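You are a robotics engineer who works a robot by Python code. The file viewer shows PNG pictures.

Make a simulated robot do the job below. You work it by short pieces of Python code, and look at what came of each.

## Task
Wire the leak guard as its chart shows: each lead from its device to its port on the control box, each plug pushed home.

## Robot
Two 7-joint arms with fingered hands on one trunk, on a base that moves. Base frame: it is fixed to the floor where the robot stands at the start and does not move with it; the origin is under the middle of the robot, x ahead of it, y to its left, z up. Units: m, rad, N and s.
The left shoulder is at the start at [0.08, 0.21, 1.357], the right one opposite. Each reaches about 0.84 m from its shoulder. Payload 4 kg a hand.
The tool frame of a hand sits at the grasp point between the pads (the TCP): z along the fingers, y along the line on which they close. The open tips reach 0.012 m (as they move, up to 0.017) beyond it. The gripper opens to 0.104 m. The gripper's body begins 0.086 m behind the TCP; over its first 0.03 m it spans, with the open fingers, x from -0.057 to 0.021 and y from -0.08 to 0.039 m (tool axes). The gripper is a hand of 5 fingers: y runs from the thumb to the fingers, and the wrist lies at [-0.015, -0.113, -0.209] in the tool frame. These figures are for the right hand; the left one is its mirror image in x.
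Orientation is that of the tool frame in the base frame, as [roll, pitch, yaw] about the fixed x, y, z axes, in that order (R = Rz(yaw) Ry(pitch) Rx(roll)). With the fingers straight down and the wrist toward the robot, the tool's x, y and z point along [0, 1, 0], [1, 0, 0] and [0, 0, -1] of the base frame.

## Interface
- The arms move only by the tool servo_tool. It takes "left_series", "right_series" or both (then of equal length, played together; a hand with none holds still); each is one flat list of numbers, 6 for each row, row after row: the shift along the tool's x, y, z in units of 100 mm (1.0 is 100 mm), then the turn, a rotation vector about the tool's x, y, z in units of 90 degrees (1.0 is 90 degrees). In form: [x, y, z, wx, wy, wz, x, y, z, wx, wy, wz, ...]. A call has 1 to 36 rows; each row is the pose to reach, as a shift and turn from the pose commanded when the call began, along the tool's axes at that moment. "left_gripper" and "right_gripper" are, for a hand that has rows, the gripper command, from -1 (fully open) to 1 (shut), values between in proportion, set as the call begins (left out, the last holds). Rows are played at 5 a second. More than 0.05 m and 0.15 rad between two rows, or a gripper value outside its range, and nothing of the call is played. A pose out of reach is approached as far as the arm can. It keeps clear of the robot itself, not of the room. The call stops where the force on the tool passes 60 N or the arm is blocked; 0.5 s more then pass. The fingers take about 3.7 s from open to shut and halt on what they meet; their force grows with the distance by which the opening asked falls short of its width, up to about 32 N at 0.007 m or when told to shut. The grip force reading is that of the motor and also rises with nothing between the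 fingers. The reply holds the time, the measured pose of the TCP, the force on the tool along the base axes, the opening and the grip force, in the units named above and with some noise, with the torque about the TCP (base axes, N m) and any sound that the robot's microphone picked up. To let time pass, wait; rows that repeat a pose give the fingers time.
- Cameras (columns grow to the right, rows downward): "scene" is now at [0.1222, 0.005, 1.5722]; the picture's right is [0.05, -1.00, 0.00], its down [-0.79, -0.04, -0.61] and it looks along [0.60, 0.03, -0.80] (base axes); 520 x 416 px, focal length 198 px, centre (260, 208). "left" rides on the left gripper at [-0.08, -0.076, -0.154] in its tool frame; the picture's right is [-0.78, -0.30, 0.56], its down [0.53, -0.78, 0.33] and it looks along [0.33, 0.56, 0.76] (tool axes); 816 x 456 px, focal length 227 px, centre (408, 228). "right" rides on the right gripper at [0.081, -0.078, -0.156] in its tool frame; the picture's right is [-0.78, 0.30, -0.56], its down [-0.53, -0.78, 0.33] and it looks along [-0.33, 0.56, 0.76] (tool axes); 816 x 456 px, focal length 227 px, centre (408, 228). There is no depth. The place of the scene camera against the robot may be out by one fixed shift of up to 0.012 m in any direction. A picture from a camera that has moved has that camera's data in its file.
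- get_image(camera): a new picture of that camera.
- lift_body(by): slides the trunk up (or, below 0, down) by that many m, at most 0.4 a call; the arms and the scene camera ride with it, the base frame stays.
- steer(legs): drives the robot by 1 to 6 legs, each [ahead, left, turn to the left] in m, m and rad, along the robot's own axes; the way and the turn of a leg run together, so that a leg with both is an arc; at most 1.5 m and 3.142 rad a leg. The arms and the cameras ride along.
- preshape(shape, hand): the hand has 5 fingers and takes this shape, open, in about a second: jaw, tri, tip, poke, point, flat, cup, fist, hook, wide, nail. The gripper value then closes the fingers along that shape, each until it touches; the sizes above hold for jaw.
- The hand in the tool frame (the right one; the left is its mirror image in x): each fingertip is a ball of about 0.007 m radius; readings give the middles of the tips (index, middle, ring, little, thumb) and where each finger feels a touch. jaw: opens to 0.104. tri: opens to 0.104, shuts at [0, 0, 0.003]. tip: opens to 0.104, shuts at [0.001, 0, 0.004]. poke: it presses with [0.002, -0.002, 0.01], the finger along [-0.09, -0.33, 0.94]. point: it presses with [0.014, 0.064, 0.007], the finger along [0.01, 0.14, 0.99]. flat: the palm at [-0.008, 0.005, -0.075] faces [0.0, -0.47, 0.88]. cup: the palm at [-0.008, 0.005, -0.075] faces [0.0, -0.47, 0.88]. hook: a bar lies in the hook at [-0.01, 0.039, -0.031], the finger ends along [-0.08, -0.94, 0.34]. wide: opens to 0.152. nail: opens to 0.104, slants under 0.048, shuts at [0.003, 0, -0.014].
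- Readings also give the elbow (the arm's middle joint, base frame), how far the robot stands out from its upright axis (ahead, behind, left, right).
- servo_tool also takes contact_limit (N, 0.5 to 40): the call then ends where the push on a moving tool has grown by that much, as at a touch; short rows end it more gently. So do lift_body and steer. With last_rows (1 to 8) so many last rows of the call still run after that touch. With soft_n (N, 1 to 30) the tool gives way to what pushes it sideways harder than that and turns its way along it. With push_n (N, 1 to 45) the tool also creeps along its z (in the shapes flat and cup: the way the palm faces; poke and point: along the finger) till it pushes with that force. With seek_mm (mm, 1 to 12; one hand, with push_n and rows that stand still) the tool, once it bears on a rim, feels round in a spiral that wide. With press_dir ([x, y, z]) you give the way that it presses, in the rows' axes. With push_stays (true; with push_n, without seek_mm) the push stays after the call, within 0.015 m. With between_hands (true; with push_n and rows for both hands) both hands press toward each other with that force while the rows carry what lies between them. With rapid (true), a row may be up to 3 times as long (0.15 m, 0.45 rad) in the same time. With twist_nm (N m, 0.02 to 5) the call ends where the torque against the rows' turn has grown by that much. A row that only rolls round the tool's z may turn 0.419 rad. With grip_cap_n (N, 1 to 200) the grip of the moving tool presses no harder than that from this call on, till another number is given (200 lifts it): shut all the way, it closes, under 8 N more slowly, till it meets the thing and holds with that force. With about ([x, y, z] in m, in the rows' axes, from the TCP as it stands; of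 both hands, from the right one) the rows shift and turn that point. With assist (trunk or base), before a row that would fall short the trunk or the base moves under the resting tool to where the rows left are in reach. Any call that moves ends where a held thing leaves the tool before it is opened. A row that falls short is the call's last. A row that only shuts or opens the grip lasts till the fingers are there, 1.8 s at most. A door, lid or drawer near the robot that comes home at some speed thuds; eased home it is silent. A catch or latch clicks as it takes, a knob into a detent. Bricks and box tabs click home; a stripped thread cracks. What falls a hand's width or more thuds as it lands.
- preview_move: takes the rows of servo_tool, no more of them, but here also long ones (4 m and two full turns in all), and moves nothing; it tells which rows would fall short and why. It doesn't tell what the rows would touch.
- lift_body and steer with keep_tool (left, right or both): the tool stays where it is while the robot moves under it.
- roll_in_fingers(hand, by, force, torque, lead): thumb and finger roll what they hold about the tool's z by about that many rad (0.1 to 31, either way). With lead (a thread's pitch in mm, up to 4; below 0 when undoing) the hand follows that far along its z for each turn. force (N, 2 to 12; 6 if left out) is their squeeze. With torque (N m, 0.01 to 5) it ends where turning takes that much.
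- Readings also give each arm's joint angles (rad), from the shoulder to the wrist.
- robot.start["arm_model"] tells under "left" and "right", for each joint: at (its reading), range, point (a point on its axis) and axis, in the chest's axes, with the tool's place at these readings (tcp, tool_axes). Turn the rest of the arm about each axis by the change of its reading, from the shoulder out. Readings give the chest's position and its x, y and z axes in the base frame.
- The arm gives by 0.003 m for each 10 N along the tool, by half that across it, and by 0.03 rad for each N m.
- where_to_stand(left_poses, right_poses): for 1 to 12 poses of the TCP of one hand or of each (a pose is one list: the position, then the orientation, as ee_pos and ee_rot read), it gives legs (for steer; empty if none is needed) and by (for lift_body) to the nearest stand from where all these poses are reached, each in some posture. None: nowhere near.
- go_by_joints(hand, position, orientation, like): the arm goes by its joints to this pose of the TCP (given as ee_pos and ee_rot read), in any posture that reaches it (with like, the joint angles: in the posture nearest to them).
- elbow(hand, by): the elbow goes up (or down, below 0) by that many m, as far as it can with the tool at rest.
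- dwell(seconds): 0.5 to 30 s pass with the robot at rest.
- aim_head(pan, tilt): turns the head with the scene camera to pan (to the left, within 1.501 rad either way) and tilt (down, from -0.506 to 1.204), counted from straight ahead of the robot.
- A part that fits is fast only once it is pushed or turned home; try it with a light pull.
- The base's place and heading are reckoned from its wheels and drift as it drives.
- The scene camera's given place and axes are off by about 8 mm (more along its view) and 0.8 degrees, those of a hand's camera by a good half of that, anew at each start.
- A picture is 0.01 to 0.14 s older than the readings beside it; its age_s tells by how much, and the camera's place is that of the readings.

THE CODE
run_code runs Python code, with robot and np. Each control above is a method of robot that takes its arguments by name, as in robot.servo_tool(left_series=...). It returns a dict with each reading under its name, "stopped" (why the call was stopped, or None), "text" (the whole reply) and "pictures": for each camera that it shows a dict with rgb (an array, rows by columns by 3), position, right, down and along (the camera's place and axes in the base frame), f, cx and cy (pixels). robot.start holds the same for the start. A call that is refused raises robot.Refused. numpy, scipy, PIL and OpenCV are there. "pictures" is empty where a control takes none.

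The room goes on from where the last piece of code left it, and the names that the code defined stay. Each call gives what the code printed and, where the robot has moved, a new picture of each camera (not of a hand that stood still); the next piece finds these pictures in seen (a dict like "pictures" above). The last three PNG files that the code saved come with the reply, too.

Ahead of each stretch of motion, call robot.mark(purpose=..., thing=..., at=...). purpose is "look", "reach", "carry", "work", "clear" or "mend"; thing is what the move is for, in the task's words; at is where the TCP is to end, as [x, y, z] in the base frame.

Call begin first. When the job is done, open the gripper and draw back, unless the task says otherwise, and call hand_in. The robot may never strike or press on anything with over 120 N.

Request:
begin()

```text
The code runs in /workdir/runs/start0.
clock: 0.0
left_ee_pos: [0.3931, 0.1715, 1.2911]
left_ee_rot: [-3.141, 0.001, 1.571]
left_force: [-0.4, 0.9, -0.1]
left_moment: [0.02, -0.05, -0.03]
left_width: 0.1035
left_grip_force: 0.0
left_shape: jaw
left_fingertips: [[-0.0056, 0.0571, 0.0025], [0.0117, 0.0591, 0.004], [0.0288, 0.06, -0.0003], [0.0422, 0.0569, -0.0184], [-0.0002, -0.0592, 0.0021]]
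left_joint angles: [0.805, 1.543, -0.82, 2.171, 1.304, -2.014, 1.122]
left_elbow: [0.2759, 0.4371, 1.3343]
right_ee_pos: [0.4804, -0.1431, 1.2734]
right_ee_rot: [-3.141, 0.0, 1.571]
right_force: [-0.6, 0.6, -0.2]
right_moment: [-0.01, 0.02, 0.02]
right_width: 0.1037
right_grip_force: 0.1
right_shape: jaw
right_fingertips: [[0.0061, 0.0576, 0.0031], [-0.0109, 0.0583, 0.0047], [-0.0279, 0.059, -0.0001], [-0.0432, 0.0566, -0.0193], [0.0003, -0.0588, 0.0017]]
right_joint angles: [0.539, 1.34, -0.831, 1.908, 0.88, -2.016, 0.869]
right_elbow: [0.3192, -0.3727, 1.2768]
trunk travel left (down, up): [-0.732, 0.108]
robot x, y, heading: [-0.0005, -0.0014, 0.003]
stands out: [0.556, 0.27, 0.509, 0.444]
chest position: [0.0043, -0.0003, 1.3572]
chest axes: [[1.0, 0.0, -0.0026], [0.0, 1.0, -0.0002], [0.0026, 0.0002, 1.0]]
head pan, tilt: [0.052, 0.918]
at 0 s; pictures: scene, right, left
```

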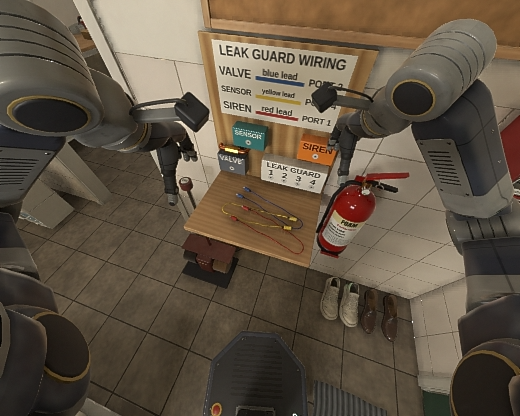

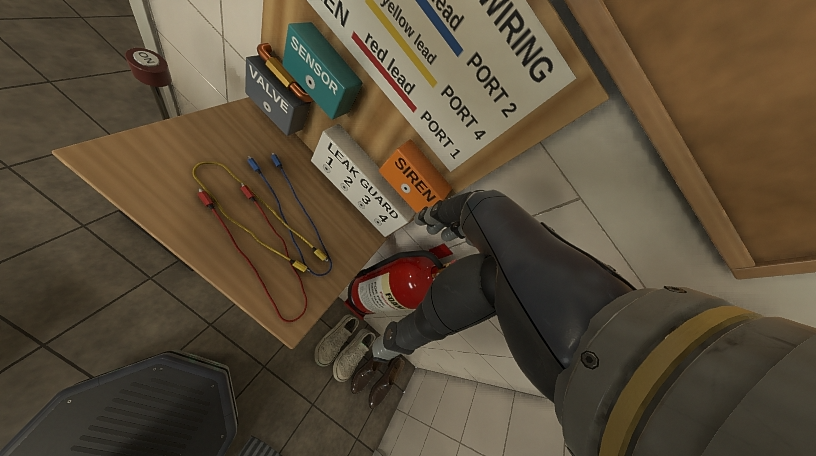

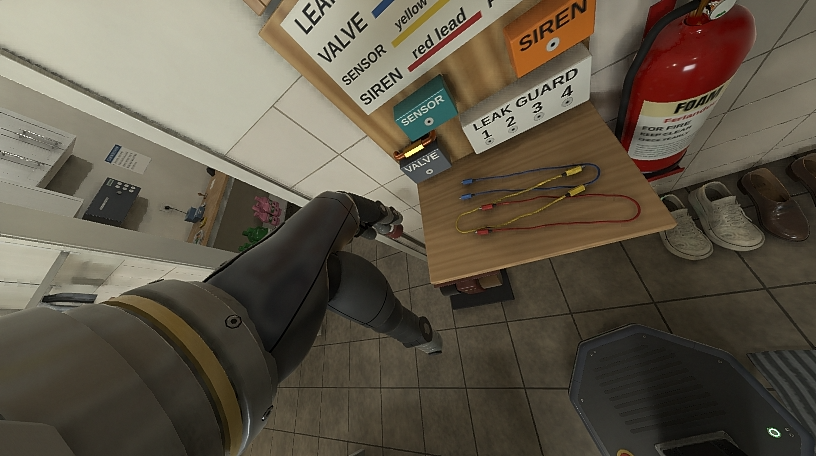

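```python
import cv2, json, os
from PIL import Image
print(robot.start.keys())
P={c:robot.get_image(camera=c) for c in ['scene','left','right']}
print(P['scene'].keys())
for c in P:
    p=P[c]['pictures'][c] if 'pictures' in P[c] else P[c]
    P[c]=p
    print(c,{k:v for k,v in p.items() if k!='rgb'})
print(json.dumps(robot.start['arm_model'],default=str))
def crop(p,box,s,name):
    im=Image.fromarray(np.asarray(p['rgb']).astype(np.uint8)).crop(box)
    im=im.resize((int(im.width*s),int(im.height*s)),Image.BICUBIC); im.save(name)
crop(P['scene'],(170,110,350,280),6,'a.png')
crop(P['left'],(380,0,700,290),4,'b.png')
crop(P['right'],(160,10,470,350),4,'c.png')
```

```text
dict_keys(['stopped', 'text', 'clock', 'left_ee_pos', 'left_ee_rot', 'left_force', 'left_moment', 'left_width', 'left_grip_force', 'left_shape', 'left_fingertips', 'left_joint angles', 'left_elbow', 'right_ee_pos', 'right_ee_rot', 'right_force', 'right_moment', 'right_width', 'right_grip_force', 'right_shape', 'right_fingertips', 'right_joint angles', 'right_elbow', 'trunk travel left (down, up)', 'robot x, y, heading', 'stands out', 'chest position', 'chest axes', 'head pan, tilt', 'pictures', 'arm_model'])
dict_keys(['stopped', 'text', 'taken', 'pictures'])
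scene {'position': array([0.1222, 0.005 , 1.5722]), 'right': array([ 5.290e-02, -9.986e-01,  1.000e-04]), 'down': array([-0.7945, -0.0422, -0.6058]), 'along': array([ 0.605 ,  0.032 , -0.7956]), 'f': 198.3, 'cx': 260.0, 'cy': 208.0, 'age_s': 0.021}
left {'position': array([0.3169, 0.0894, 1.4447]), 'right': array([-0.2954, -0.7763, -0.5569]), 'down': array([-0.7781,  0.5337, -0.3313]), 'along': array([ 0.5544,  0.3354, -0.7617]), 'f': 227.0, 'cx': 408.0, 'cy': 228.0, 'age_s': 0.022}
right {'position': array([ 0.4028, -0.0613,  1.4285]), 'right': array([ 0.2969, -0.7754,  0.5573]), 'down': array([-0.7763, -0.5358, -0.332 ]), 'along': array([ 0.5561, -0.3341, -0.761 ]), 'f': 227.0, 'cx': 408.0, 'cy': 228.0, 'age_s': 0.028}
{"left": {"at": [0.80495, 1.54374, -0.81961, 2.17102, 1.30306, -2.01411, 1.12242], "range": [[-1.8675, 1.8675], [-1.15192, 2.16421], [-2.56563, 2.56563], [0.03491, 2.56563], [-2.86234, 2.86234], [-2.00713, 2.00713], [-3.00197, 3.00197]], "point": [[0.0763, 0.2097, 0.0703], [0.0764, 0.2097, 0.0003], [0.1388, 0.2746, -0.0019], [0.2736, 0.4358, -0.0209], [0.2611, 0.3513, 0.0273], [0.2718, 0.1852, 0.1453], [0.3141, 0.1852, 0.0896]], "axis": [[-0.0026, -0.0002, 1.0], [0.7208, -0.6931, 0.0018], [-0.693, -0.7205, 0.0251], [0.4801, -0.4872, -0.7295], [-0.0524, 0.8142, -0.5782], [-0.7175, -0.4334, -0.5453], [-0.605, -0.0003, 0.7962]], "slides": [false, false, false, false, false, false, false], "tcp": [0.3861, 0.1703, -0.0635], "tool_axes": [[-0.0001, 1.0, 0.0003], [1.0, 0.0001, 0.004], [0.004, 0.0003, -1.0]]}, "right": {"at": [0.53966, 1.34094, -0.8313, 1.90834, 0.8793, -2.01533, 0.86848], "range": [[-1.8675, 1.8675], [-1.15192, 2.16421], [-2.56563, 2.56563], [0.03491, 2.56563], [-2.86234, 2.86234], [-2.00713, 2.00713], [-3.00197, 3.00197]], "point": [[0.0763, -0.2103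, 0.0703], [0.0764, -0.2103, 0.0003], [0.1517, -0.2553, -0.0201], [0.317, -0.3714, -0.0806], [0.3175, -0.2995, -0.014], [0.3591, -0.1589, 0.1279], [0.4015, -0.1589, 0.0722]], "axis": [[0.0026, 0.0002, -1.0], [-0.5138, -0.8579, -0.0015], [0.8359, -0.5002, -0.2257], [-0.2038, -0.6648, 0.7187], [0.204, 0.6891, 0.6953], [0.6077, -0.646, 0.4619], [0.6052, 0.0, -0.7961]], "slides": [false, false, false, false, false, false, false], "tcp": [0.4734, -0.1439, -0.0809], "tool_axes": [[0.0, 1.0, 0.0], [1.0, 0.0, 0.0042], [0.0042, 0.0, -1.0]]}}
at 0 s; pictures: a.png, b.png, c.png
```

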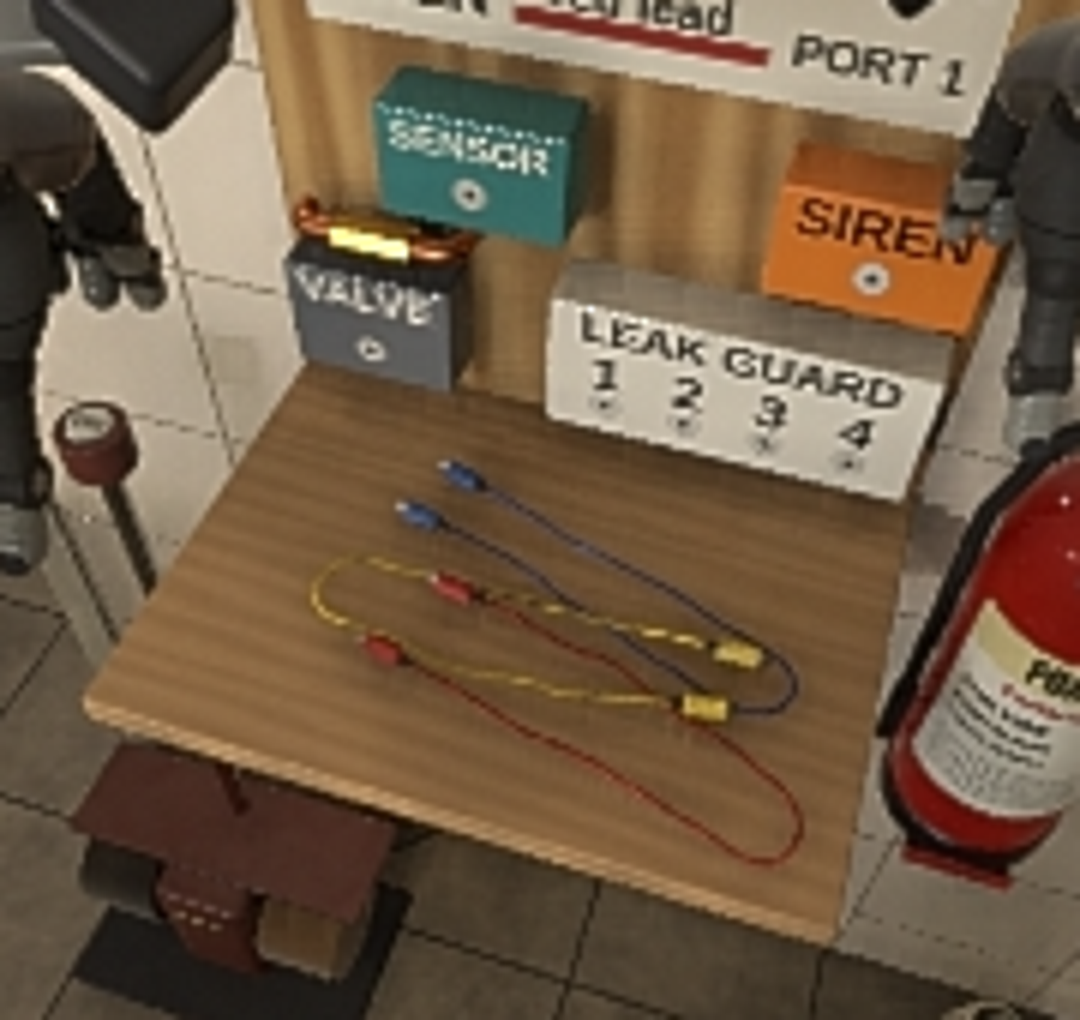

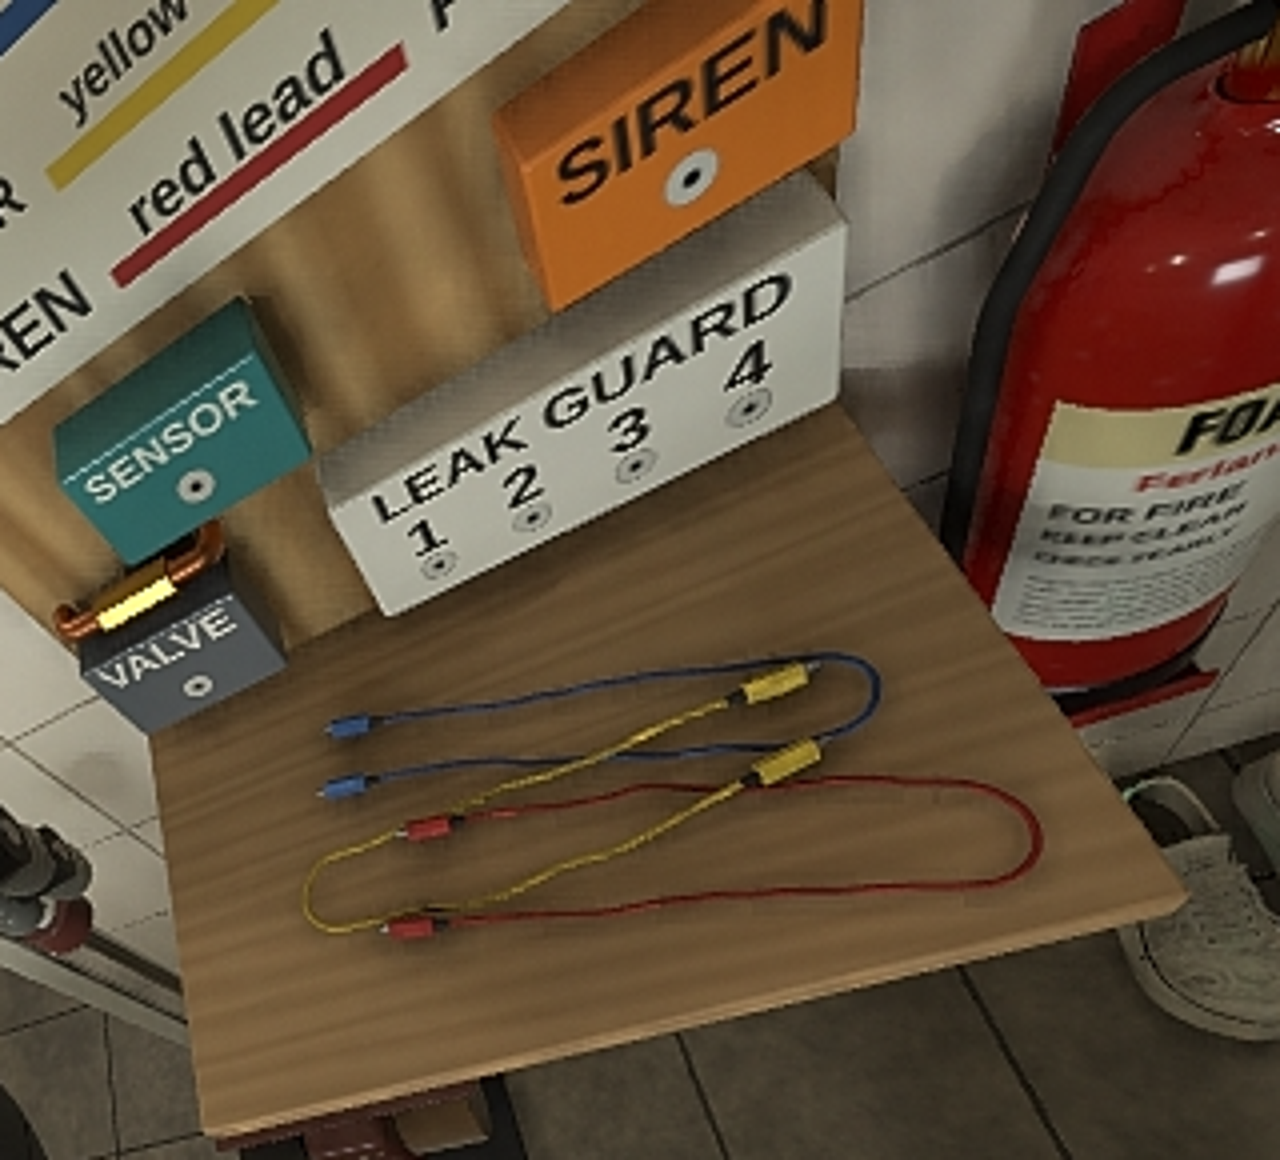

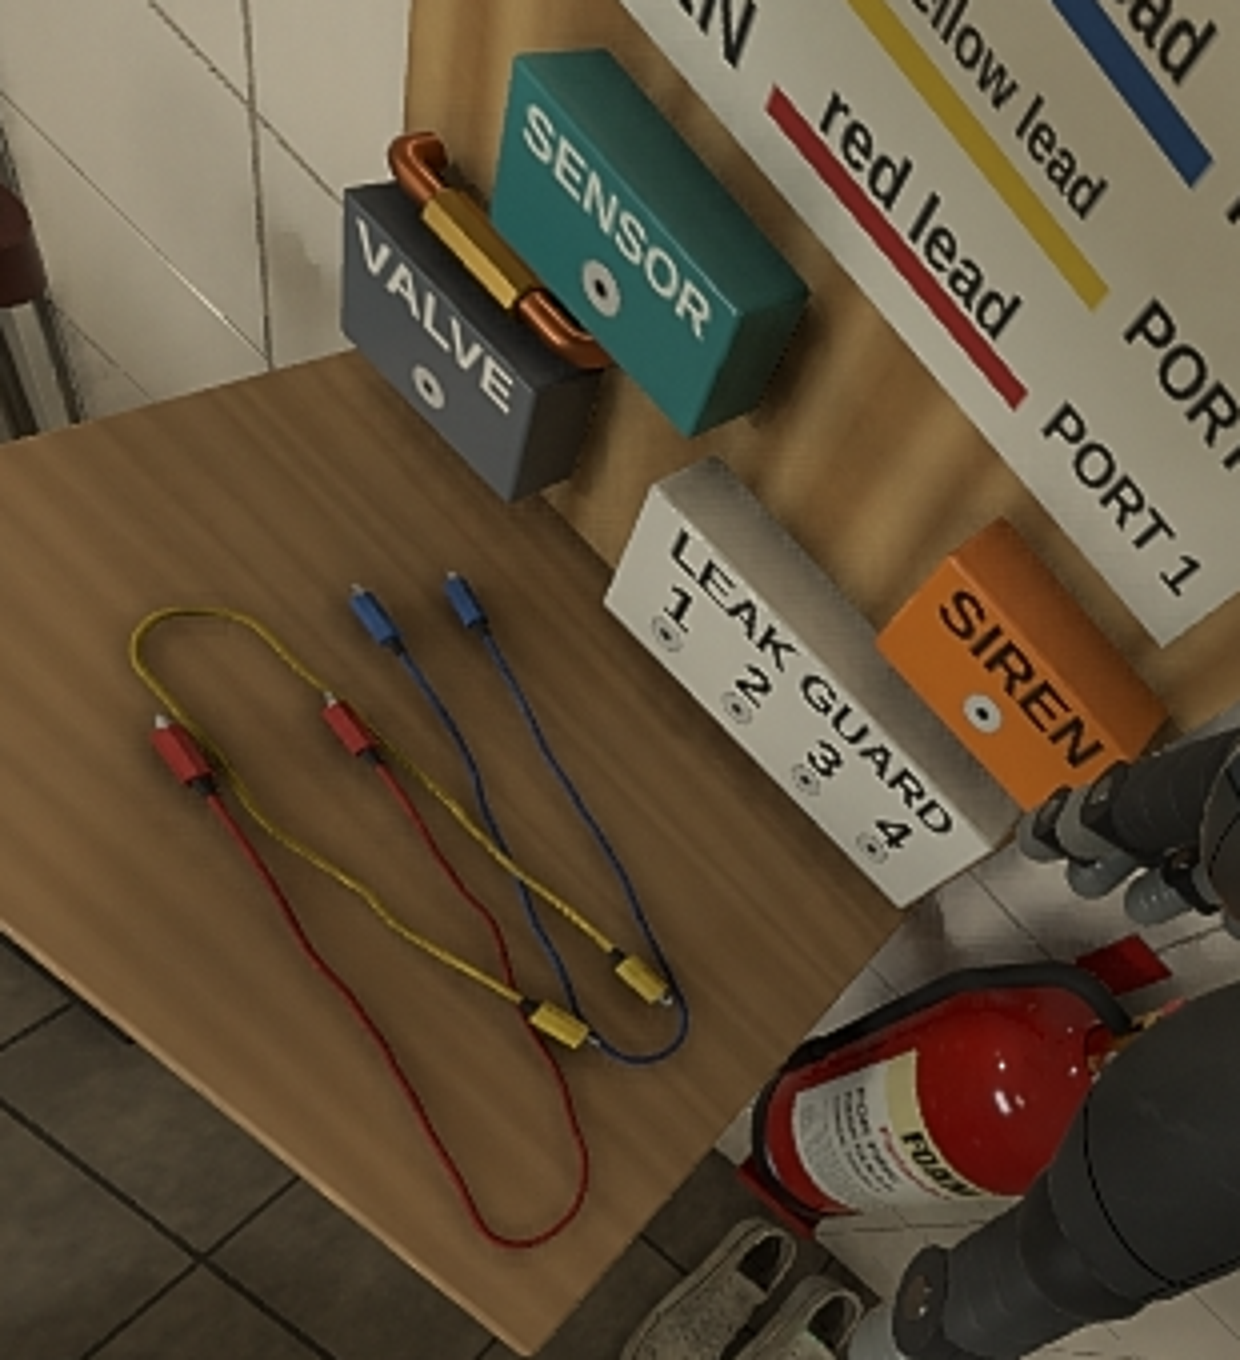

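```python
from scipy.spatial.transform import Rotation as Rot
from scipy.optimize import least_squares
np.set_printoptions(precision=4,suppress=True,linewidth=160)
def ray(p,uv):
    d=p['along']+p['right']*(uv[0]-p['cx'])/p['f']+p['down']*(uv[1]-p['cy'])/p['f']
    return np.array(p['position']),d/np.linalg.norm(d)
def proj(p,X):
    d=np.asarray(X)-p['position']; z=d@p['along']
    return np.stack([p['cx']+p['f']*(d@p['right'])/z,p['cy']+p['f']*(d@p['down'])/z],-1)
def tri(obs):
    A=np.zeros((3,3));b=np.zeros(3)
    for p,uv in obs:
        o,d=ray(p,uv);M=np.eye(3)-np.outer(d,d);A+=M;b+=M@o
    X=np.linalg.solve(A,b)
    return X,[np.round(proj(p,X)-uv,1) for p,uv in obs]
def onz(p,uv,z):
    o,d=ray(p,uv);return o+d*(z-o[2])/d[2]
S=dict(sensor=(469,194),valve=(371,349),siren=(871,279),p1=(604,403),p2=(684,423),p3=(765,443),p4=(848,463),nl=(84,703),nr=(838,930),bA=(461,475),bB=(421,516),rA=(453,588),rB=(383,649),yA=(738,656),yB=(705,707))
L=dict(sensor=(197,486),valve=(198,686),siren=(692,178),p1=(438,565),p2=(532,518),p3=(635,466),p4=(749,408),nl=(205,1135),nr=(1187,897),bA=(349,726),bB=(345,786),rA=(428,828),rB=(411,927),yA=(775,683),yB=(788,762))
R_=dict(sensor=(601,288),valve=(428,387),siren=(982,714),p1=(668,634),p2=(737,708),p3=(805,779),p4=(872,848),nl=((52-160)*4,(151.5-10)*4),nr=(530,1352),bA=(464,603),bB=(375,617),rA=(349,727),rB=(180,753),yA=(641,979),yB=(558,1024))
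O0={}
for k in S:
    O0[k]={'scene':np.array(S[k])/6+[170,110],'left':np.array(L[k])/4+[380,0],'right':np.array(R_[k])/4+[160,10]}
    X,e=tri([(P[c],O0[k][c]) for c in P]); X2,e2=tri([(P[c],O0[k][c]) for c in ['left','right']])
    print(k,X,e,X2,e2)
P0=dict(P)
```

```text
sensor [0.8154 0.0925 1.0836] [array([-0.6,  2.5]), array([-0.1, -3. ]), array([ 0.4, -2.5])] [0.8277 0.0965 1.0676] [array([-0., -0.]), array([0., 0.])]
valve [0.8292 0.1766 0.9308] [array([-0. ,  1.9]), array([ 0.1, -2.1]), array([-0.9, -2.8])] [0.8484 0.1845 0.903 ] [array([0.3, 0.2]), array([ 0.1, -0.4])]
siren [ 0.7549 -0.1754  1.0735] [array([-0.4,  2. ]), array([ 2. , -3.2]), array([ 0.3, -3. ])] [ 0.7715 -0.1837  1.0526] [array([1.4, 0.8]), array([ 0.3, -1.4])]
p1 [ 0.787  -0.0083  0.9234] [array([-0.2,  1.8]), array([ 1.1, -2.3]), array([-0.6, -2.7])] [ 0.8085 -0.009   0.8907] [array([0.8, 0.5]), array([ 0.2, -0.9])]
p2 [ 0.7697 -0.0687  0.9236] [array([-0.4,  1.6]), array([ 1.5, -2.2]), array([-0.3, -2.5])] [ 0.7891 -0.0723  0.893 ] [array([1. , 0.5]), array([ 0.2, -1.1])]
p3 [ 0.7546 -0.1295  0.9219] [array([-0.4,  1.4]), array([ 2. , -2.2]), array([-0.3, -2.4])] [ 0.7726 -0.136   0.8926] [array([1.4, 0.6]), array([ 0.2, -1.3])]
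p4 [ 0.7397 -0.1909  0.9202] [array([-0.3,  1.3]), array([ 2.5, -2.2]), array([-0.4, -2.6])] [ 0.7582 -0.2015  0.8897] [array([1.9, 0.6]), array([ 0.2, -1.6])]
nl [0.5342 0.3373 0.8677] [array([1. , 1.5]), array([-0.4, -1.2]), array([-4.7, -3.6])] [0.5388 0.3476 0.8432] [array([0.2, 0.1]), array([ 0. , -0.4])]
nr [ 0.4046 -0.1609  0.8626] [array([-0.6,  0.7]), array([ 5.3, -1.3]), array([-0.5, -2.9])] [ 0.4047 -0.1648  0.8451] [array([4.3, 0.9]), array([-0.2, -2.8])]
bA [0.7543 0.1006 0.8721] [array([0.1, 1.5]), array([ 0.9, -1.6]), array([-1.1, -3.1])] [0.7726 0.105  0.8393] [array([0.9, 0.5]), array([ 0.2, -1.2])]
bB [0.7111 0.1271 0.8724] [array([0.2, 1.4]), array([ 0.6, -1.5]), array([-1.3, -2.7])] [0.7252 0.1319 0.8434] [array([0.6, 0.4]), array([ 0.1, -0.9])]
rA [0.6421 0.0953 0.8749] [array([0.2, 1.3]), array([ 0.8, -1.5]), array([-1.6, -2.6])] [0.653  0.0986 0.8466] [array([0.8, 0.4]), array([ 0.1, -1. ])]
rB [0.5829 0.1384 0.8798] [array([0.3, 1.2]), array([ 0.9, -1.3]), array([-1.9, -2.8])] [0.5906 0.1433 0.8537] [array([0.8, 0.5]), array([ 0.1, -1.2])]
yA [ 0.6006 -0.1105  0.8674] [array([-0.1,  0.8]), array([ 2.5, -1.1]), array([-0.8, -2.5])] [ 0.6081 -0.115   0.845 ] [array([2.2, 0.7]), array([ 0.1, -1.9])]
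yB [ 0.5521 -0.0842  0.8746] [array([-0.2,  0.9]), array([ 2.6, -1.4]), array([-0.8, -2.4])] [ 0.5581 -0.0875  0.8512] [array([2. , 0.7]), array([ 0.1, -1.8])]
at 0 s; pictures: none, as the robot has not moved
```

```python
def grab(c,n=8):
    ps=[robot.get_image(camera=c)['pictures'][c] for _ in range(n)]
    p=dict(ps[-1]); p['rgb']=np.mean([np.asarray(q['rgb'],float) for q in ps],0)
    for k in ['position','right','down','along']: p[k]=np.mean([q[k] for q in ps],0)
    p['sd']=np.std([q['position'] for q in ps],0); p['isd']=np.std([np.asarray(q['rgb'],float) for q in ps],0).mean()
    return p
def crop(p,box,s,name=None,gain=1.0,pts=None):
    a=np.clip(np.asarray(p['rgb'],float)*gain,0,255).astype(np.uint8)
    im=Image.fromarray(a).crop(box)
    im=im.resize((int(im.width*s),int(im.height*s)),Image.LANCZOS)
    if pts is not None:
        a=np.array(im)
        for uv in pts:
            cv2.circle(a,(int(round((uv[0]-box[0])*s)),int(round((uv[1]-box[1])*s))),3,(0,255,0),-1)
        im=Image.fromarray(a)
    if name: im.save(name)
    return im
P={c:grab(c,12) for c in ['scene','left','right']}
for c in P: print(c,P[c]['sd'],P[c]['isd'])
crop(P['right'],(185,145,340,285),8,'a.png',1.5)
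crop(P['left'],(450,155,610,245),8,'b.png',1.5)
crop(P['scene'],(130,60,420,300),4.5,'c.png',1.3)
```

```text
scene [0. 0. 0.] 0.7478646223826281
left [0. 0. 0.] 4.377274042051182
right [0. 0. 0.] 4.588232730992641
at 0 s; pictures: a.png, b.png, c.png
```

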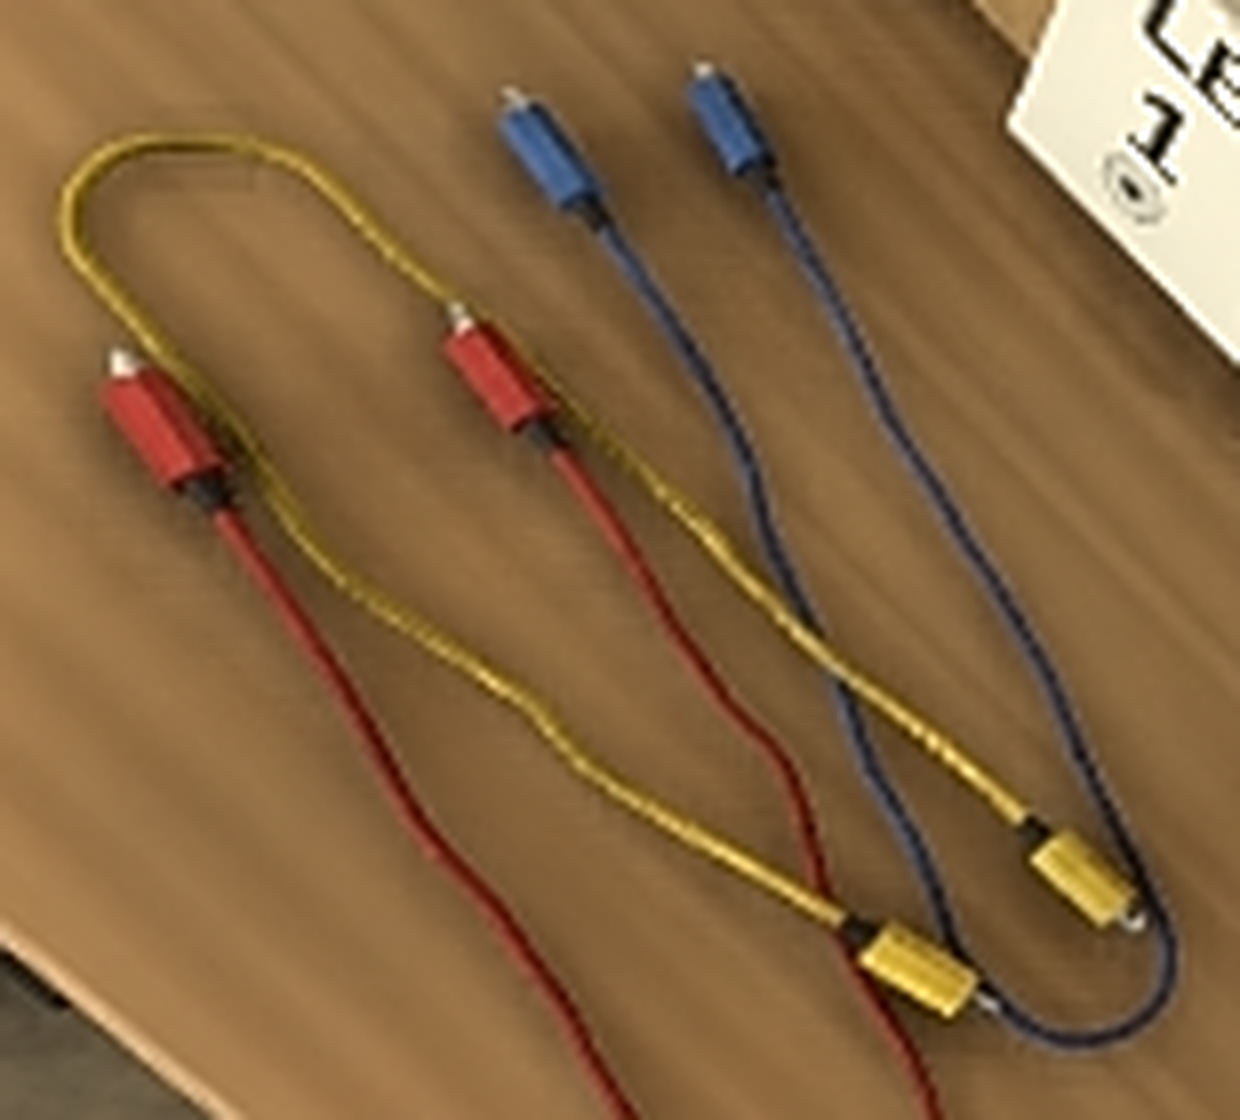

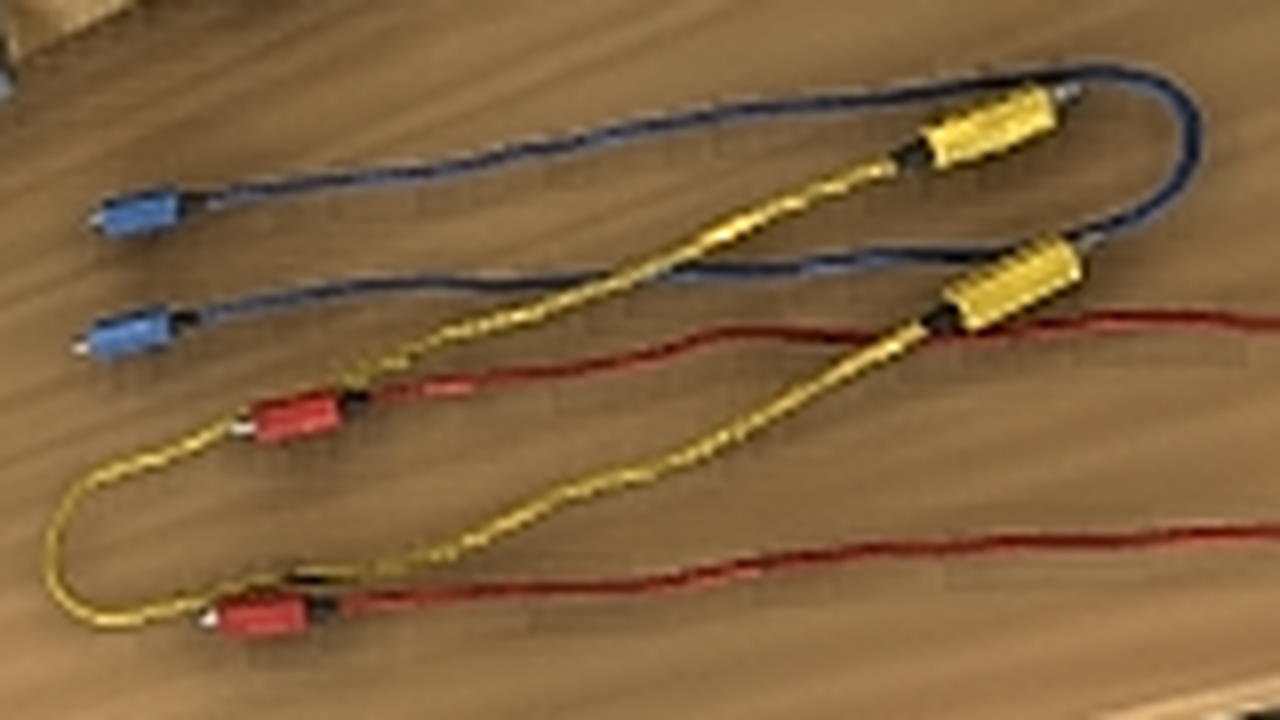

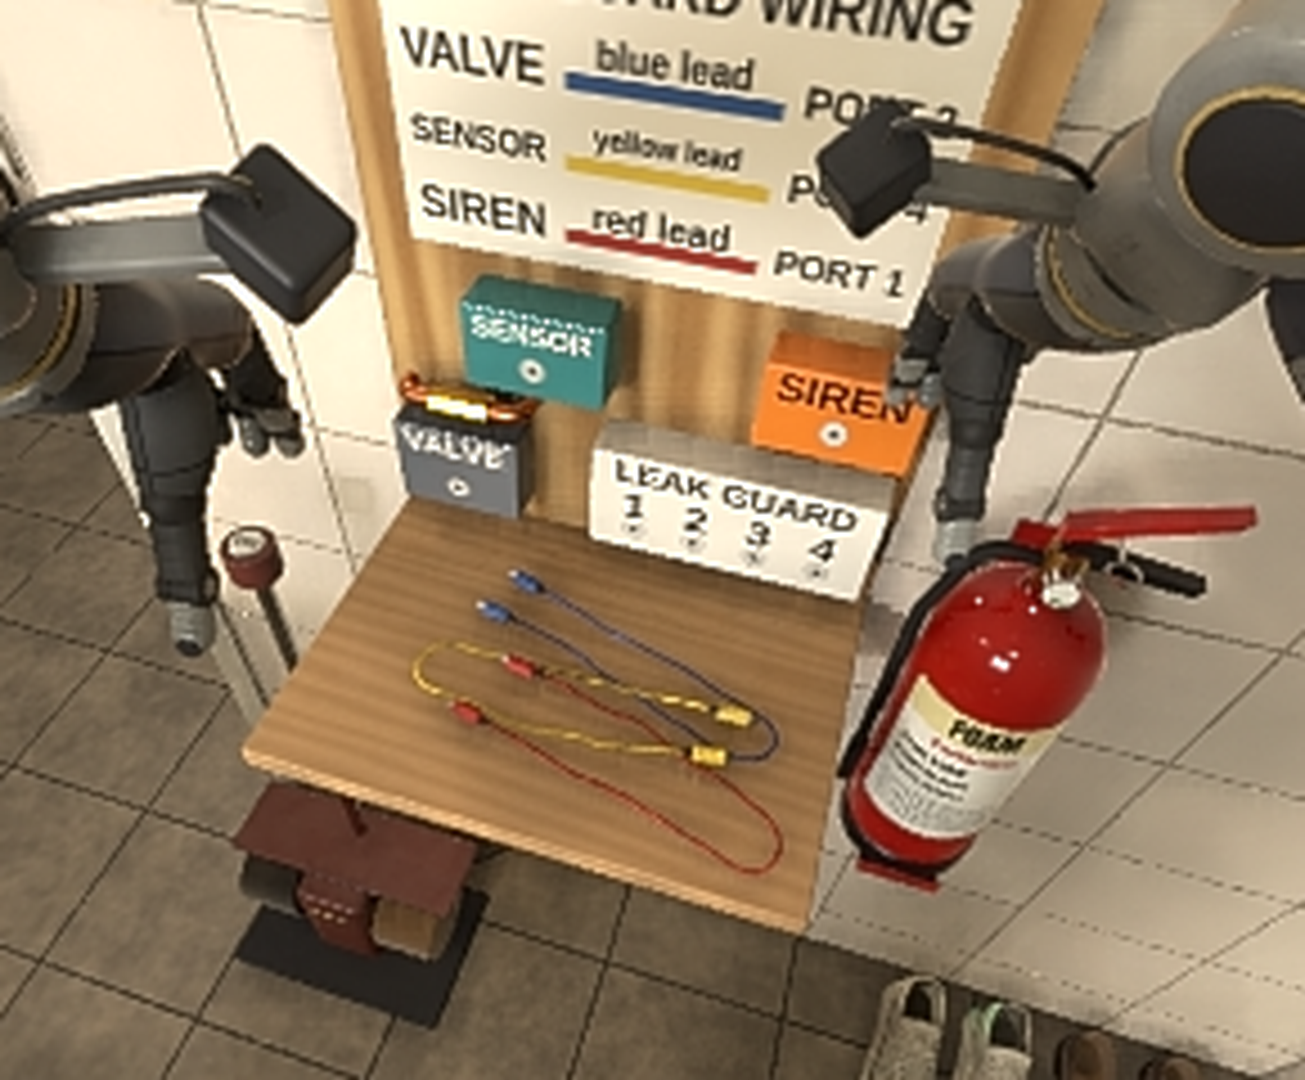

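```python
S.update(cTL=(552,298),cTR=(944,381),cBL=(548,418),cBR=(902,500),cKL=(570,258),cKR=(952,335),
 eTL=(374,99),eTR=(570,138),eBL=(381,208),eBR=(560,247),eKL=(399,67),eKR=(588,102),
 iTL=(781,183),iBL=(762,291),iBR=(964,335),iKL=(799,143),vTL=(288,259),vTR=(452,293),vBL=(305,360),vBR=(450,391))
L.update(cTL=(333,512),cTR=(846,217),cBL=(388,617),cBR=(840,398),cKL=(316,462),cKR=(803,168),
 eTL=(61,482),eTR=(253,343),eBL=(129,568),eBR=(311,456),eKR=(243,295),eKL=(53,433),
 iTL=(520,166),iBL=(554,314),iBR=(855,129),iKL=(494,112),vTL=(80,674),vTR=(233,594),vBL=(150,738),vBR=(286,663))
R_.update(cTL=(653,487),cBL=(605,603),cBR=(899,907),cTR=(993,850),cKL=(714,455),
 eTL=(515,58),eTR=(739,309),eBL=(490,215),eBR=(688,437),eKL=(603,49),eKR=(808,292),
 iTL=(947,556),iBL=(877,643),iKL=(1001,518),iKR=(1168,718),vTL=(344,191),vTR=(543,390),vBL=(341,330),vBR=(510,503))
OB=[]
for c,D,s,o in [('scene',S,6,[170,110]),('left',L,4,[380,0]),('right',R_,4,[160,10])]:
    for k,v in D.items(): OB.append((c,k,np.array(v)/s+o))
def corr(p,e):
    Rm=np.stack([p['right'],p['down'],p['along']],1); q=dict(p)
    q['position']=p['position']+Rm@e[:3]; R2=Rm@Rot.from_rotvec(e[3:6]).as_matrix()
    q['right'],q['down'],q['along']=R2.T
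    if len(e)>6: q['f']=p['f']*(1+e[6])
    return q
par=dict(yaw=-.25,dB=.82,zt=.85,dn=.44,sl=.46,sr=-.05)
for b,(s0,z0) in dict(c=(.1,.93),e=(.3,1.09),i=(.02,1.08),v=(.39,.93)).items():
    par.update({b+'d':.775,b+'s':s0,b+'w':.06,b+'z0':z0-.04,b+'z1':z0+.04,b+'zs':z0-.02})
par['pp']=.063
for k in ['bA','bB','rA','rB','yA','yB']: par[k+'d']=.6;par[k+'s']=.2
names=list(par)
def pt(m,k):
    if k in('sensor','valve','siren'): b=dict(sensor='e',valve='v',siren='i')[k]; q=(m[b+'d'],m[b+'s'],m[b+'zs'])
    elif k[0]=='p': q=(m['cd'],m['cs']+(2.5-int(k[1]))*m['pp'],m['czs'])
    elif k=='nl': q=(m['dn'],m['sl'],m['zt'])
    elif k=='nr': q=(m['dn'],m['sr'],m['zt'])
    elif len(k)==2: q=(m[k+'d'],m[k+'s'],m['zt']+.008)
    else:
        b=k[0]; q=(m['dB'] if k[1]=='K' else m[b+'d'],m[b+'s']+m[b+'w']*(1 if k[2]=='L' else -1),m[b+'z0'] if k[1]=='B' else m[b+'z1'])
    c,s=np.cos(m['yaw']),np.sin(m['yaw'])
    return np.array([c*q[0]-s*q[1],s*q[0]+c*q[1],q[2]])
cams=['scene','left','right']
def res(x):
    m=dict(zip(names,x)); E=x[len(names):].reshape(3,6); Q={c:corr(P0[c],E[i]) for i,c in enumerate(cams)}
    r=[(proj(Q[c],pt(m,k))-uv)/0.4 for c,k,uv in OB]
    sg=np.array([[.007]*3+[.01]*3,[.003]*3+[.006]*3,[.003]*3+[.006]*3])
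    return np.concatenate(r+[(E/sg).ravel()])
so=least_squares(res,np.r_[list(par.values()),np.zeros(18)],loss='soft_l1')
M=dict(zip(names,so.x)); print({k:round(v,4) for k,v in M.items()}); E0=so.x[len(names):].reshape(3,6);print(E0)
r=res(so.x)[:2*len(OB)].reshape(-1,2)*.4; print(r.std(), [(o[0],o[1],np.round(x,1)) for o,x in zip(OB,r) if np.abs(x).max()>.9])
Q0={c:corr(P0[c],E0[i]) for i,c in enumerate(cams)}
print('knob',tri([(Q0['scene'],np.array([186,181.])),(Q0['right'],np.array([146,60.]))]))
print('gauge',tri([(Q0['scene'],np.array([365.5,191.5])),(Q0['left'],np.array([720,8.]))]))
for k,(a,b) in dict(bA=((703,68),(770,190)),bB=((508,90),(603,232)),rA=((455,308),(557,450)),rB=((117,352),(222,512)),yA=((1143,925),(1022,818)),yB=((1000,1008),(838,920))).items():
    A=onz(Q0['right'],np.array(a)/8+[185,145],M['zt']+.008);B=onz(Q0['right'],np.array(b)/8+[185,145],M['zt']+.008)
    print(k,pt(M,k),np.linalg.norm(A-B),np.degrees(np.arctan2(*(A-B)[[1,0]])))
```

```text
{'yaw': np.float64(-0.2564), 'dB': np.float64(0.8008), 'zt': np.float64(0.861), 'dn': np.float64(0.4309), 'sl': np.float64(0.4613), 'sr': np.float64(-0.0553), 'cd': np.float64(0.7526), 'cs': np.float64(0.0946), 'cw': np.float64(0.1363), 'cz0': np.float64(0.9057), 'cz1': np.float64(1.0211), 'czs': np.float64(0.9315), 'ed': np.float64(0.7527), 'es': np.float64(0.2891), 'ew': np.float64(0.0648), 'ez0': np.float64(1.0661), 'ez1': np.float64(1.1437), 'ezs': np.float64(1.091), 'id': np.float64(0.7535), 'is': np.float64(0.0224), 'iw': np.float64(0.0657), 'iz0': np.float64(1.0637), 'iz1': np.float64(1.1432), 'izs': np.float64(1.0889), 'vd': np.float64(0.7519), 'vs': np.float64(0.3747), 'vw': np.float64(0.0644), 'vz0': np.float64(0.9085), 'vz1': np.float64(1.0024), 'vzs': np.float64(0.9342), 'pp': np.float64(0.0616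), 'bAd': np.float64(0.7033), 'bAs': np.float64(0.2864), 'bBd': np.float64(0.655), 'bBs': np.float64(0.3012), 'rAd': np.float64(0.5975), 'rAs': np.float64(0.2536), 'rBd': np.float64(0.5304), 'rBs': np.float64(0.2823), 'yAd': np.float64(0.6067), 'yAs': np.float64(0.0429), 'yBd': np.float64(0.5557), 'yBs': np.float64(0.0557)}
[[-0.0047  0.0096  0.007   0.0012  0.0076 -0.0098]
 [ 0.001   0.0002 -0.0078  0.0059  0.0021  0.0057]
 [-0.0001 -0.0031  0.0012  0.0017 -0.003  -0.0043]]
0.40248908608116457 [('scene', 'vTR', array([-1. ,  0.5])), ('left', 'nr', array([ 0.2, -0.9])), ('left', 'cBR', array([-1.1, -0.2])), ('left', 'eTR', array([0.3, 1.5])), ('left', 'iKL', array([-0.4,  1. ])), ('right', 'eTR', array([0.4, 1.2])), ('right', 'eBL', array([-0.1,  1.1])), ('right', 'iTL', array([ 1.1, -0.1])), ('right', 'vTR', array([-2.1,  0.3]))]
knob (array([0.7707, 0.3895, 0.8868]), [array([-0., -0.]), array([0., 0.])])
gauge (array([ 0.6238, -0.3519,  1.0301]), [array([ 0., -0.]), array([-0. ,  0.1])])
bA [0.7529 0.0987 0.869 ] 0.04405033274621606 57.297635209196386
bB [0.71   0.1252 0.869 ] 0.04931519500106121 62.23137493065065
rA [0.6423 0.0938 0.869 ] 0.04764016767796473 63.87802458622178
rB [0.5846 0.1386 0.869 ] 0.047890242759599126 61.383408715213804
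yA [ 0.5978 -0.1124  0.869 ] 0.04807256943320125 -102.86235288653597
yB [ 0.5517 -0.087   0.869 ] 0.05008840460243453 -91.02562027472611
at 0 s; pictures: none, as the robot has not moved
```

```python
AM=robot.start['arm_model']
def fk(side,q,full=False):
    m=AM[side]; R=np.eye(3);t=np.zeros(3);pts=[]
    for i in range(7):
        p=np.array(m['point'][i]);ax=np.array(m['axis'][i]);ax=ax/np.linalg.norm(ax)
        pts.append(R@p+t)
        th=q[i]-m['at'][i];K=np.array([[0,-ax[2],ax[1]],[ax[2],0,-ax[0]],[-ax[1],ax[0],0]])
        Ri=np.eye(3)+np.sin(th)*K+(1-np.cos(th))*K@K
        t=R@(p-Ri@p)+t;R=R@Ri
    T=R@np.array(m['tcp'])+t;Rt=R@np.array(m['tool_axes']).T
    return (T,Rt,pts) if full else (T,Rt)
UP=np.array([0,0,1.])
def hd(deg): return np.array([np.cos(np.radians(deg)),np.sin(np.radians(deg)),0])
def toolR(side,a,t,roll=0):
    t=np.radians(t);x=np.cos(t)*a+np.sin(t)*UP;z=np.sin(t)*a-np.cos(t)*UP
    if side=='left':x=-x
    return Rot.from_rotvec(a*np.radians(roll)).as_matrix()@np.stack([x,np.cross(z,x),z],1)
def ik(side,p,R,stand,q0=None,w=.02):
    Rz=Rot.from_euler('z',stand[2]).as_matrix();pc=Rz.T@(p-np.array([stand[0],stand[1],1.3572+stand[3]]))-[.004,0,0];Rc=Rz.T@R
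    rg=np.array(AM[side]['range']);qn=np.array([.3,.7,-.5,1.6,.8,-.8,0.]) if q0 is None else np.array(q0)
    qn=np.clip(qn,rg[:,0]+.01,rg[:,1]-.01)
    def f(q):
        T,Rt=fk(side,q);return np.r_[(T-pc)*10,Rot.from_matrix(Rt@Rc.T).as_rotvec()*2,w*(q-qn)]
    s=least_squares(f,qn,bounds=(rg[:,0],rg[:,1]),max_nfev=60)
    el=fk(side,s.x,True)[2][3]
    return s.x,np.linalg.norm(s.fun[:6]),np.min(np.minimum(s.x-rg[:,0],rg[:,1]-s.x)),Rz@el+[stand[0],stand[1],1.3572+stand[3]]
N=hd(np.degrees(M['yaw']));T_=np.cross(UP,N)
HD=dict(bA=58,bB=62,rA=64,rB=61,yA=-103,yB=-91)
for d0,s0,dz in [(.12,.17,-.08),(.16,.17,-.08)]:
    st=np.r_[(N*d0+T_*s0)[:2],M['yaw'],dz];print('stand',st)
    for side,ks in dict(right=['bA','rB','valve','p1','p2','siren'],left=['yA','yB','sensor','p4']).items():
        for k in ks:
            for roll in ([0] if k in HD else [0,30]):
                if k in HD: p=pt(M,k);R=toolR(side,hd(HD[k]),33)
                else: p=pt(M,k)-.018*N;R=toolR(side,N,33,roll*(1 if side=='right' else -1))
                q,e,mg,el=ik(side,p,R,st);print(side,k,roll,np.round(q,2),round(e,3),round(mg,2),np.round([el@N,el@T_,el[2]],2))
```

```text
stand [ 0.1592  0.134  -0.2564 -0.08  ]
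right bA 0 [-0.31  0.55 -0.49  1.09 -0.16 -0.84  1.4 ] 0.001 1.05 [ 0.34 -0.01  1.01]
right rB 0 [-0.14  0.1  -0.79  1.63 -0.42 -1.01  1.51] 0.001 0.93 [ 0.21 -0.05  0.98]
right valve 0 [-0.89  1.29 -1.04  0.03  0.24 -1.38  2.78] 0.593 0.0 [0.39 0.17 1.18]
right valve 30 [-0.8   1.32 -0.88  0.03  0.38 -1.19  2.87] 0.064 0.0 [0.41 0.15 1.19]
right p1 0 [-0.48  1.01 -0.76  0.61 -0.18 -1.71  2.63] 0.001 0.3 [0.42 0.06 1.11]
right p1 30 [-0.32  0.77 -0.41  1.07 -0.15 -1.55  2.54] 0.001 0.46 [0.38 0.01 1.05]
right p2 0 [-0.32  0.85 -0.67  0.88 -0.35 -1.74  2.49] 0.001 0.27 [0.41 0.01 1.07]
right p2 30 [-0.2   0.67 -0.36  1.22 -0.17 -1.56  2.4 ] 0.001 0.45 [ 0.37 -0.01  1.03]
right siren 0 [-0.11  0.91 -0.5   1.34 -0.48 -1.98  1.99] 0.001 0.03 [ 0.42 -0.03  1.08]
right siren 30 [-0.04  0.87 -0.21  1.48 -0.12 -1.93  2.04] 0.001 0.07 [ 0.41 -0.04  1.07]
left yA 0 [-0.19  0.32 -0.59  1.4   0.   -0.85  1.06] 0.001 1.16 [0.28 0.38 0.99]
left yB 0 [-0.18  0.16 -0.73  1.57 -0.35 -0.98  1.46] 0.001 0.99 [0.23 0.39 0.98]
left sensor 0 [-0.16  0.95 -0.52  1.29 -0.46 -2.01  2.04] 0.001 0.0 [0.43 0.35 1.09]
left sensor 30 [-0.1   0.89 -0.23  1.46 -0.14 -1.94  2.1 ] 0.001 0.06 [0.42 0.36 1.07]
left p4 0 [-0.85  1.28 -1.03  0.03  0.22 -1.42  2.77] 0.415 0.0 [0.4  0.18 1.18]
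left p4 30 [-0.65  1.18 -0.69  0.36  0.15 -1.34  2.85] 0.001 0.15 [0.42 0.23 1.15]
stand [ 0.1979  0.1239 -0.2564 -0.08  ]
right bA 0 [-0.29  0.44 -0.54  1.24 -0.22 -0.9   1.44] 0.001 1.11 [ 0.35 -0.02  1.  ]
right rB 0 [-0.08 -0.02 -0.91  1.71 -0.53 -1.02  1.54] 0.001 0.86 [ 0.22 -0.06  0.98]
right valve 0 [-0.94  1.29 -1.03  0.03  0.24 -1.47  2.82] 0.44 0.0 [0.42 0.18 1.18]
right valve 30 [-0.74  1.18 -0.69  0.37  0.14 -1.4   2.94] 0.001 0.06 [0.45 0.13 1.15]
right p1 0 [-0.47  0.88 -0.68  0.84 -0.3  -1.83  2.61] 0.001 0.18 [0.44 0.05 1.08]
right p1 30 [-0.34  0.66 -0.4   1.25 -0.19 -1.63  2.55] 0.001 0.37 [0.4  0.01 1.03]
right p2 0 [-0.32  0.73 -0.63  1.08 -0.43 -1.83  2.47] 0.001 0.17 [0.42 0.01 1.04]
right p2 30 [-0.2   0.56 -0.38  1.4  -0.2  -1.63  2.41] 0.001 0.38 [ 0.38 -0.02  1.01]
right siren 0 [-0.25  0.78 -0.28  1.51 -0.7  -2.01  1.85] 0.001 0.0 [0.43 0.   1.05]
right siren 30 [-0.17  0.78 -0.05  1.65 -0.27 -2.01  1.94] 0.001 0.0 [ 0.43 -0.01  1.05]
left yA 0 [-0.16  0.21 -0.66  1.52 -0.08 -0.88  1.12] 0.001 1.05 [0.29 0.38 0.98]
left yB 0 [-0.12  0.06 -0.83  1.66 -0.45 -1.01  1.51] 0.001 0.9 [0.24 0.39 0.98]
left sensor 0 [-0.37  0.8  -0.21  1.46 -0.77 -2.01  1.86] 0.001 0.0 [0.43 0.31 1.06]
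left sensor 30 [-0.28  0.79  0.    1.63 -0.34 -2.01  1.97] 0.001 0.0 [0.43 0.32 1.05]
left p4 0 [-0.91  1.27 -1.02  0.03  0.23 -1.51  2.81] 0.257 0.0 [0.42 0.17 1.18]
left p4 30 [-0.64  1.03 -0.56  0.65 -0.01 -1.5   2.88] 0.001 0.13 [0.44 0.24 1.11]
at 0 s; pictures: none, as the robot has not moved
```

```python
robot.mark(purpose='reach',thing='yellow lead',at=pt(M,'yA').tolist())
r=robot.preshape(shape='tip',hand='left');print(r['text'])
r=robot.preshape(shape='tip',hand='right');print(r['right_fingertips'])
LAST=r
P={c:grab(c,6) for c in ['scene','left','right']}
crop(P['scene'],(100,80,420,220),4,'a.png',2.0)
crop(P['right'],(340,160,560,390),5,'b.png',2.2)
```

```text
clock: 0.9
left_ee_pos: [0.3927, 0.1719, 1.291]
left_ee_rot: [-3.141, 0.001, 1.571]
left_force: [0.3, 0.7, 0.5]
left_moment: [-0.01, 0.0, -0.02]
left_width: 0.1031
left_grip_force: 0.0
left_shape: tip
left_fingertips: [[-0.0007, 0.058, 0.0022], [0.0096, -0.0028, -0.0425], [0.0252, -0.0083, -0.0501], [0.0376, -0.0078, -0.0563], [-0.0002, -0.0592, 0.0021]]
left_joint angles: [0.806, 1.543, -0.819, 2.171, 1.304, -2.014, 1.122]
left_elbow: [0.2759, 0.4371, 1.3343]
right_ee_pos: [0.48, -0.143, 1.2733]
right_ee_rot: [-3.141, 0.0, 1.571]
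right_force: [0.0, -1.0, -0.2]
right_moment: [0.01, 0.01, -0.02]
right_width: 0.1037
right_grip_force: 0.0
right_shape: jaw
right_fingertips: [[0.0061, 0.0576, 0.0031], [-0.0109, 0.0583, 0.0047], [-0.0279, 0.059, -0.0001], [-0.0432, 0.0566, -0.0193], [0.0003, -0.0588, 0.0017]]
right_joint angles: [0.539, 1.34, -0.831, 1.909, 0.88, -2.016, 0.869]
right_elbow: [0.3192, -0.3727, 1.2768]
trunk travel left (down, up): [-0.732, 0.108]
robot x, y, heading: [-0.0005, -0.0014, 0.003]
stands out: [0.556, 0.27, 0.509, 0.444]
chest position: [0.0041, -0.0003, 1.3572]
chest axes: [[1.0, 0.0, -0.0025], [0.0, 1.0, -0.0002], [0.0025, 0.0002, 1.0]]
head pan, tilt: [0.052, 0.918]
[[0.0011, 0.0582, 0.0029], [-0.0087, -0.0022, -0.043], [-0.0256, -0.0075, -0.0495], [-0.0362, -0.0089, -0.0561], [0.0003, -0.0588, 0.0017]]
at 2 s; pictures: scene, a.png, b.png
```

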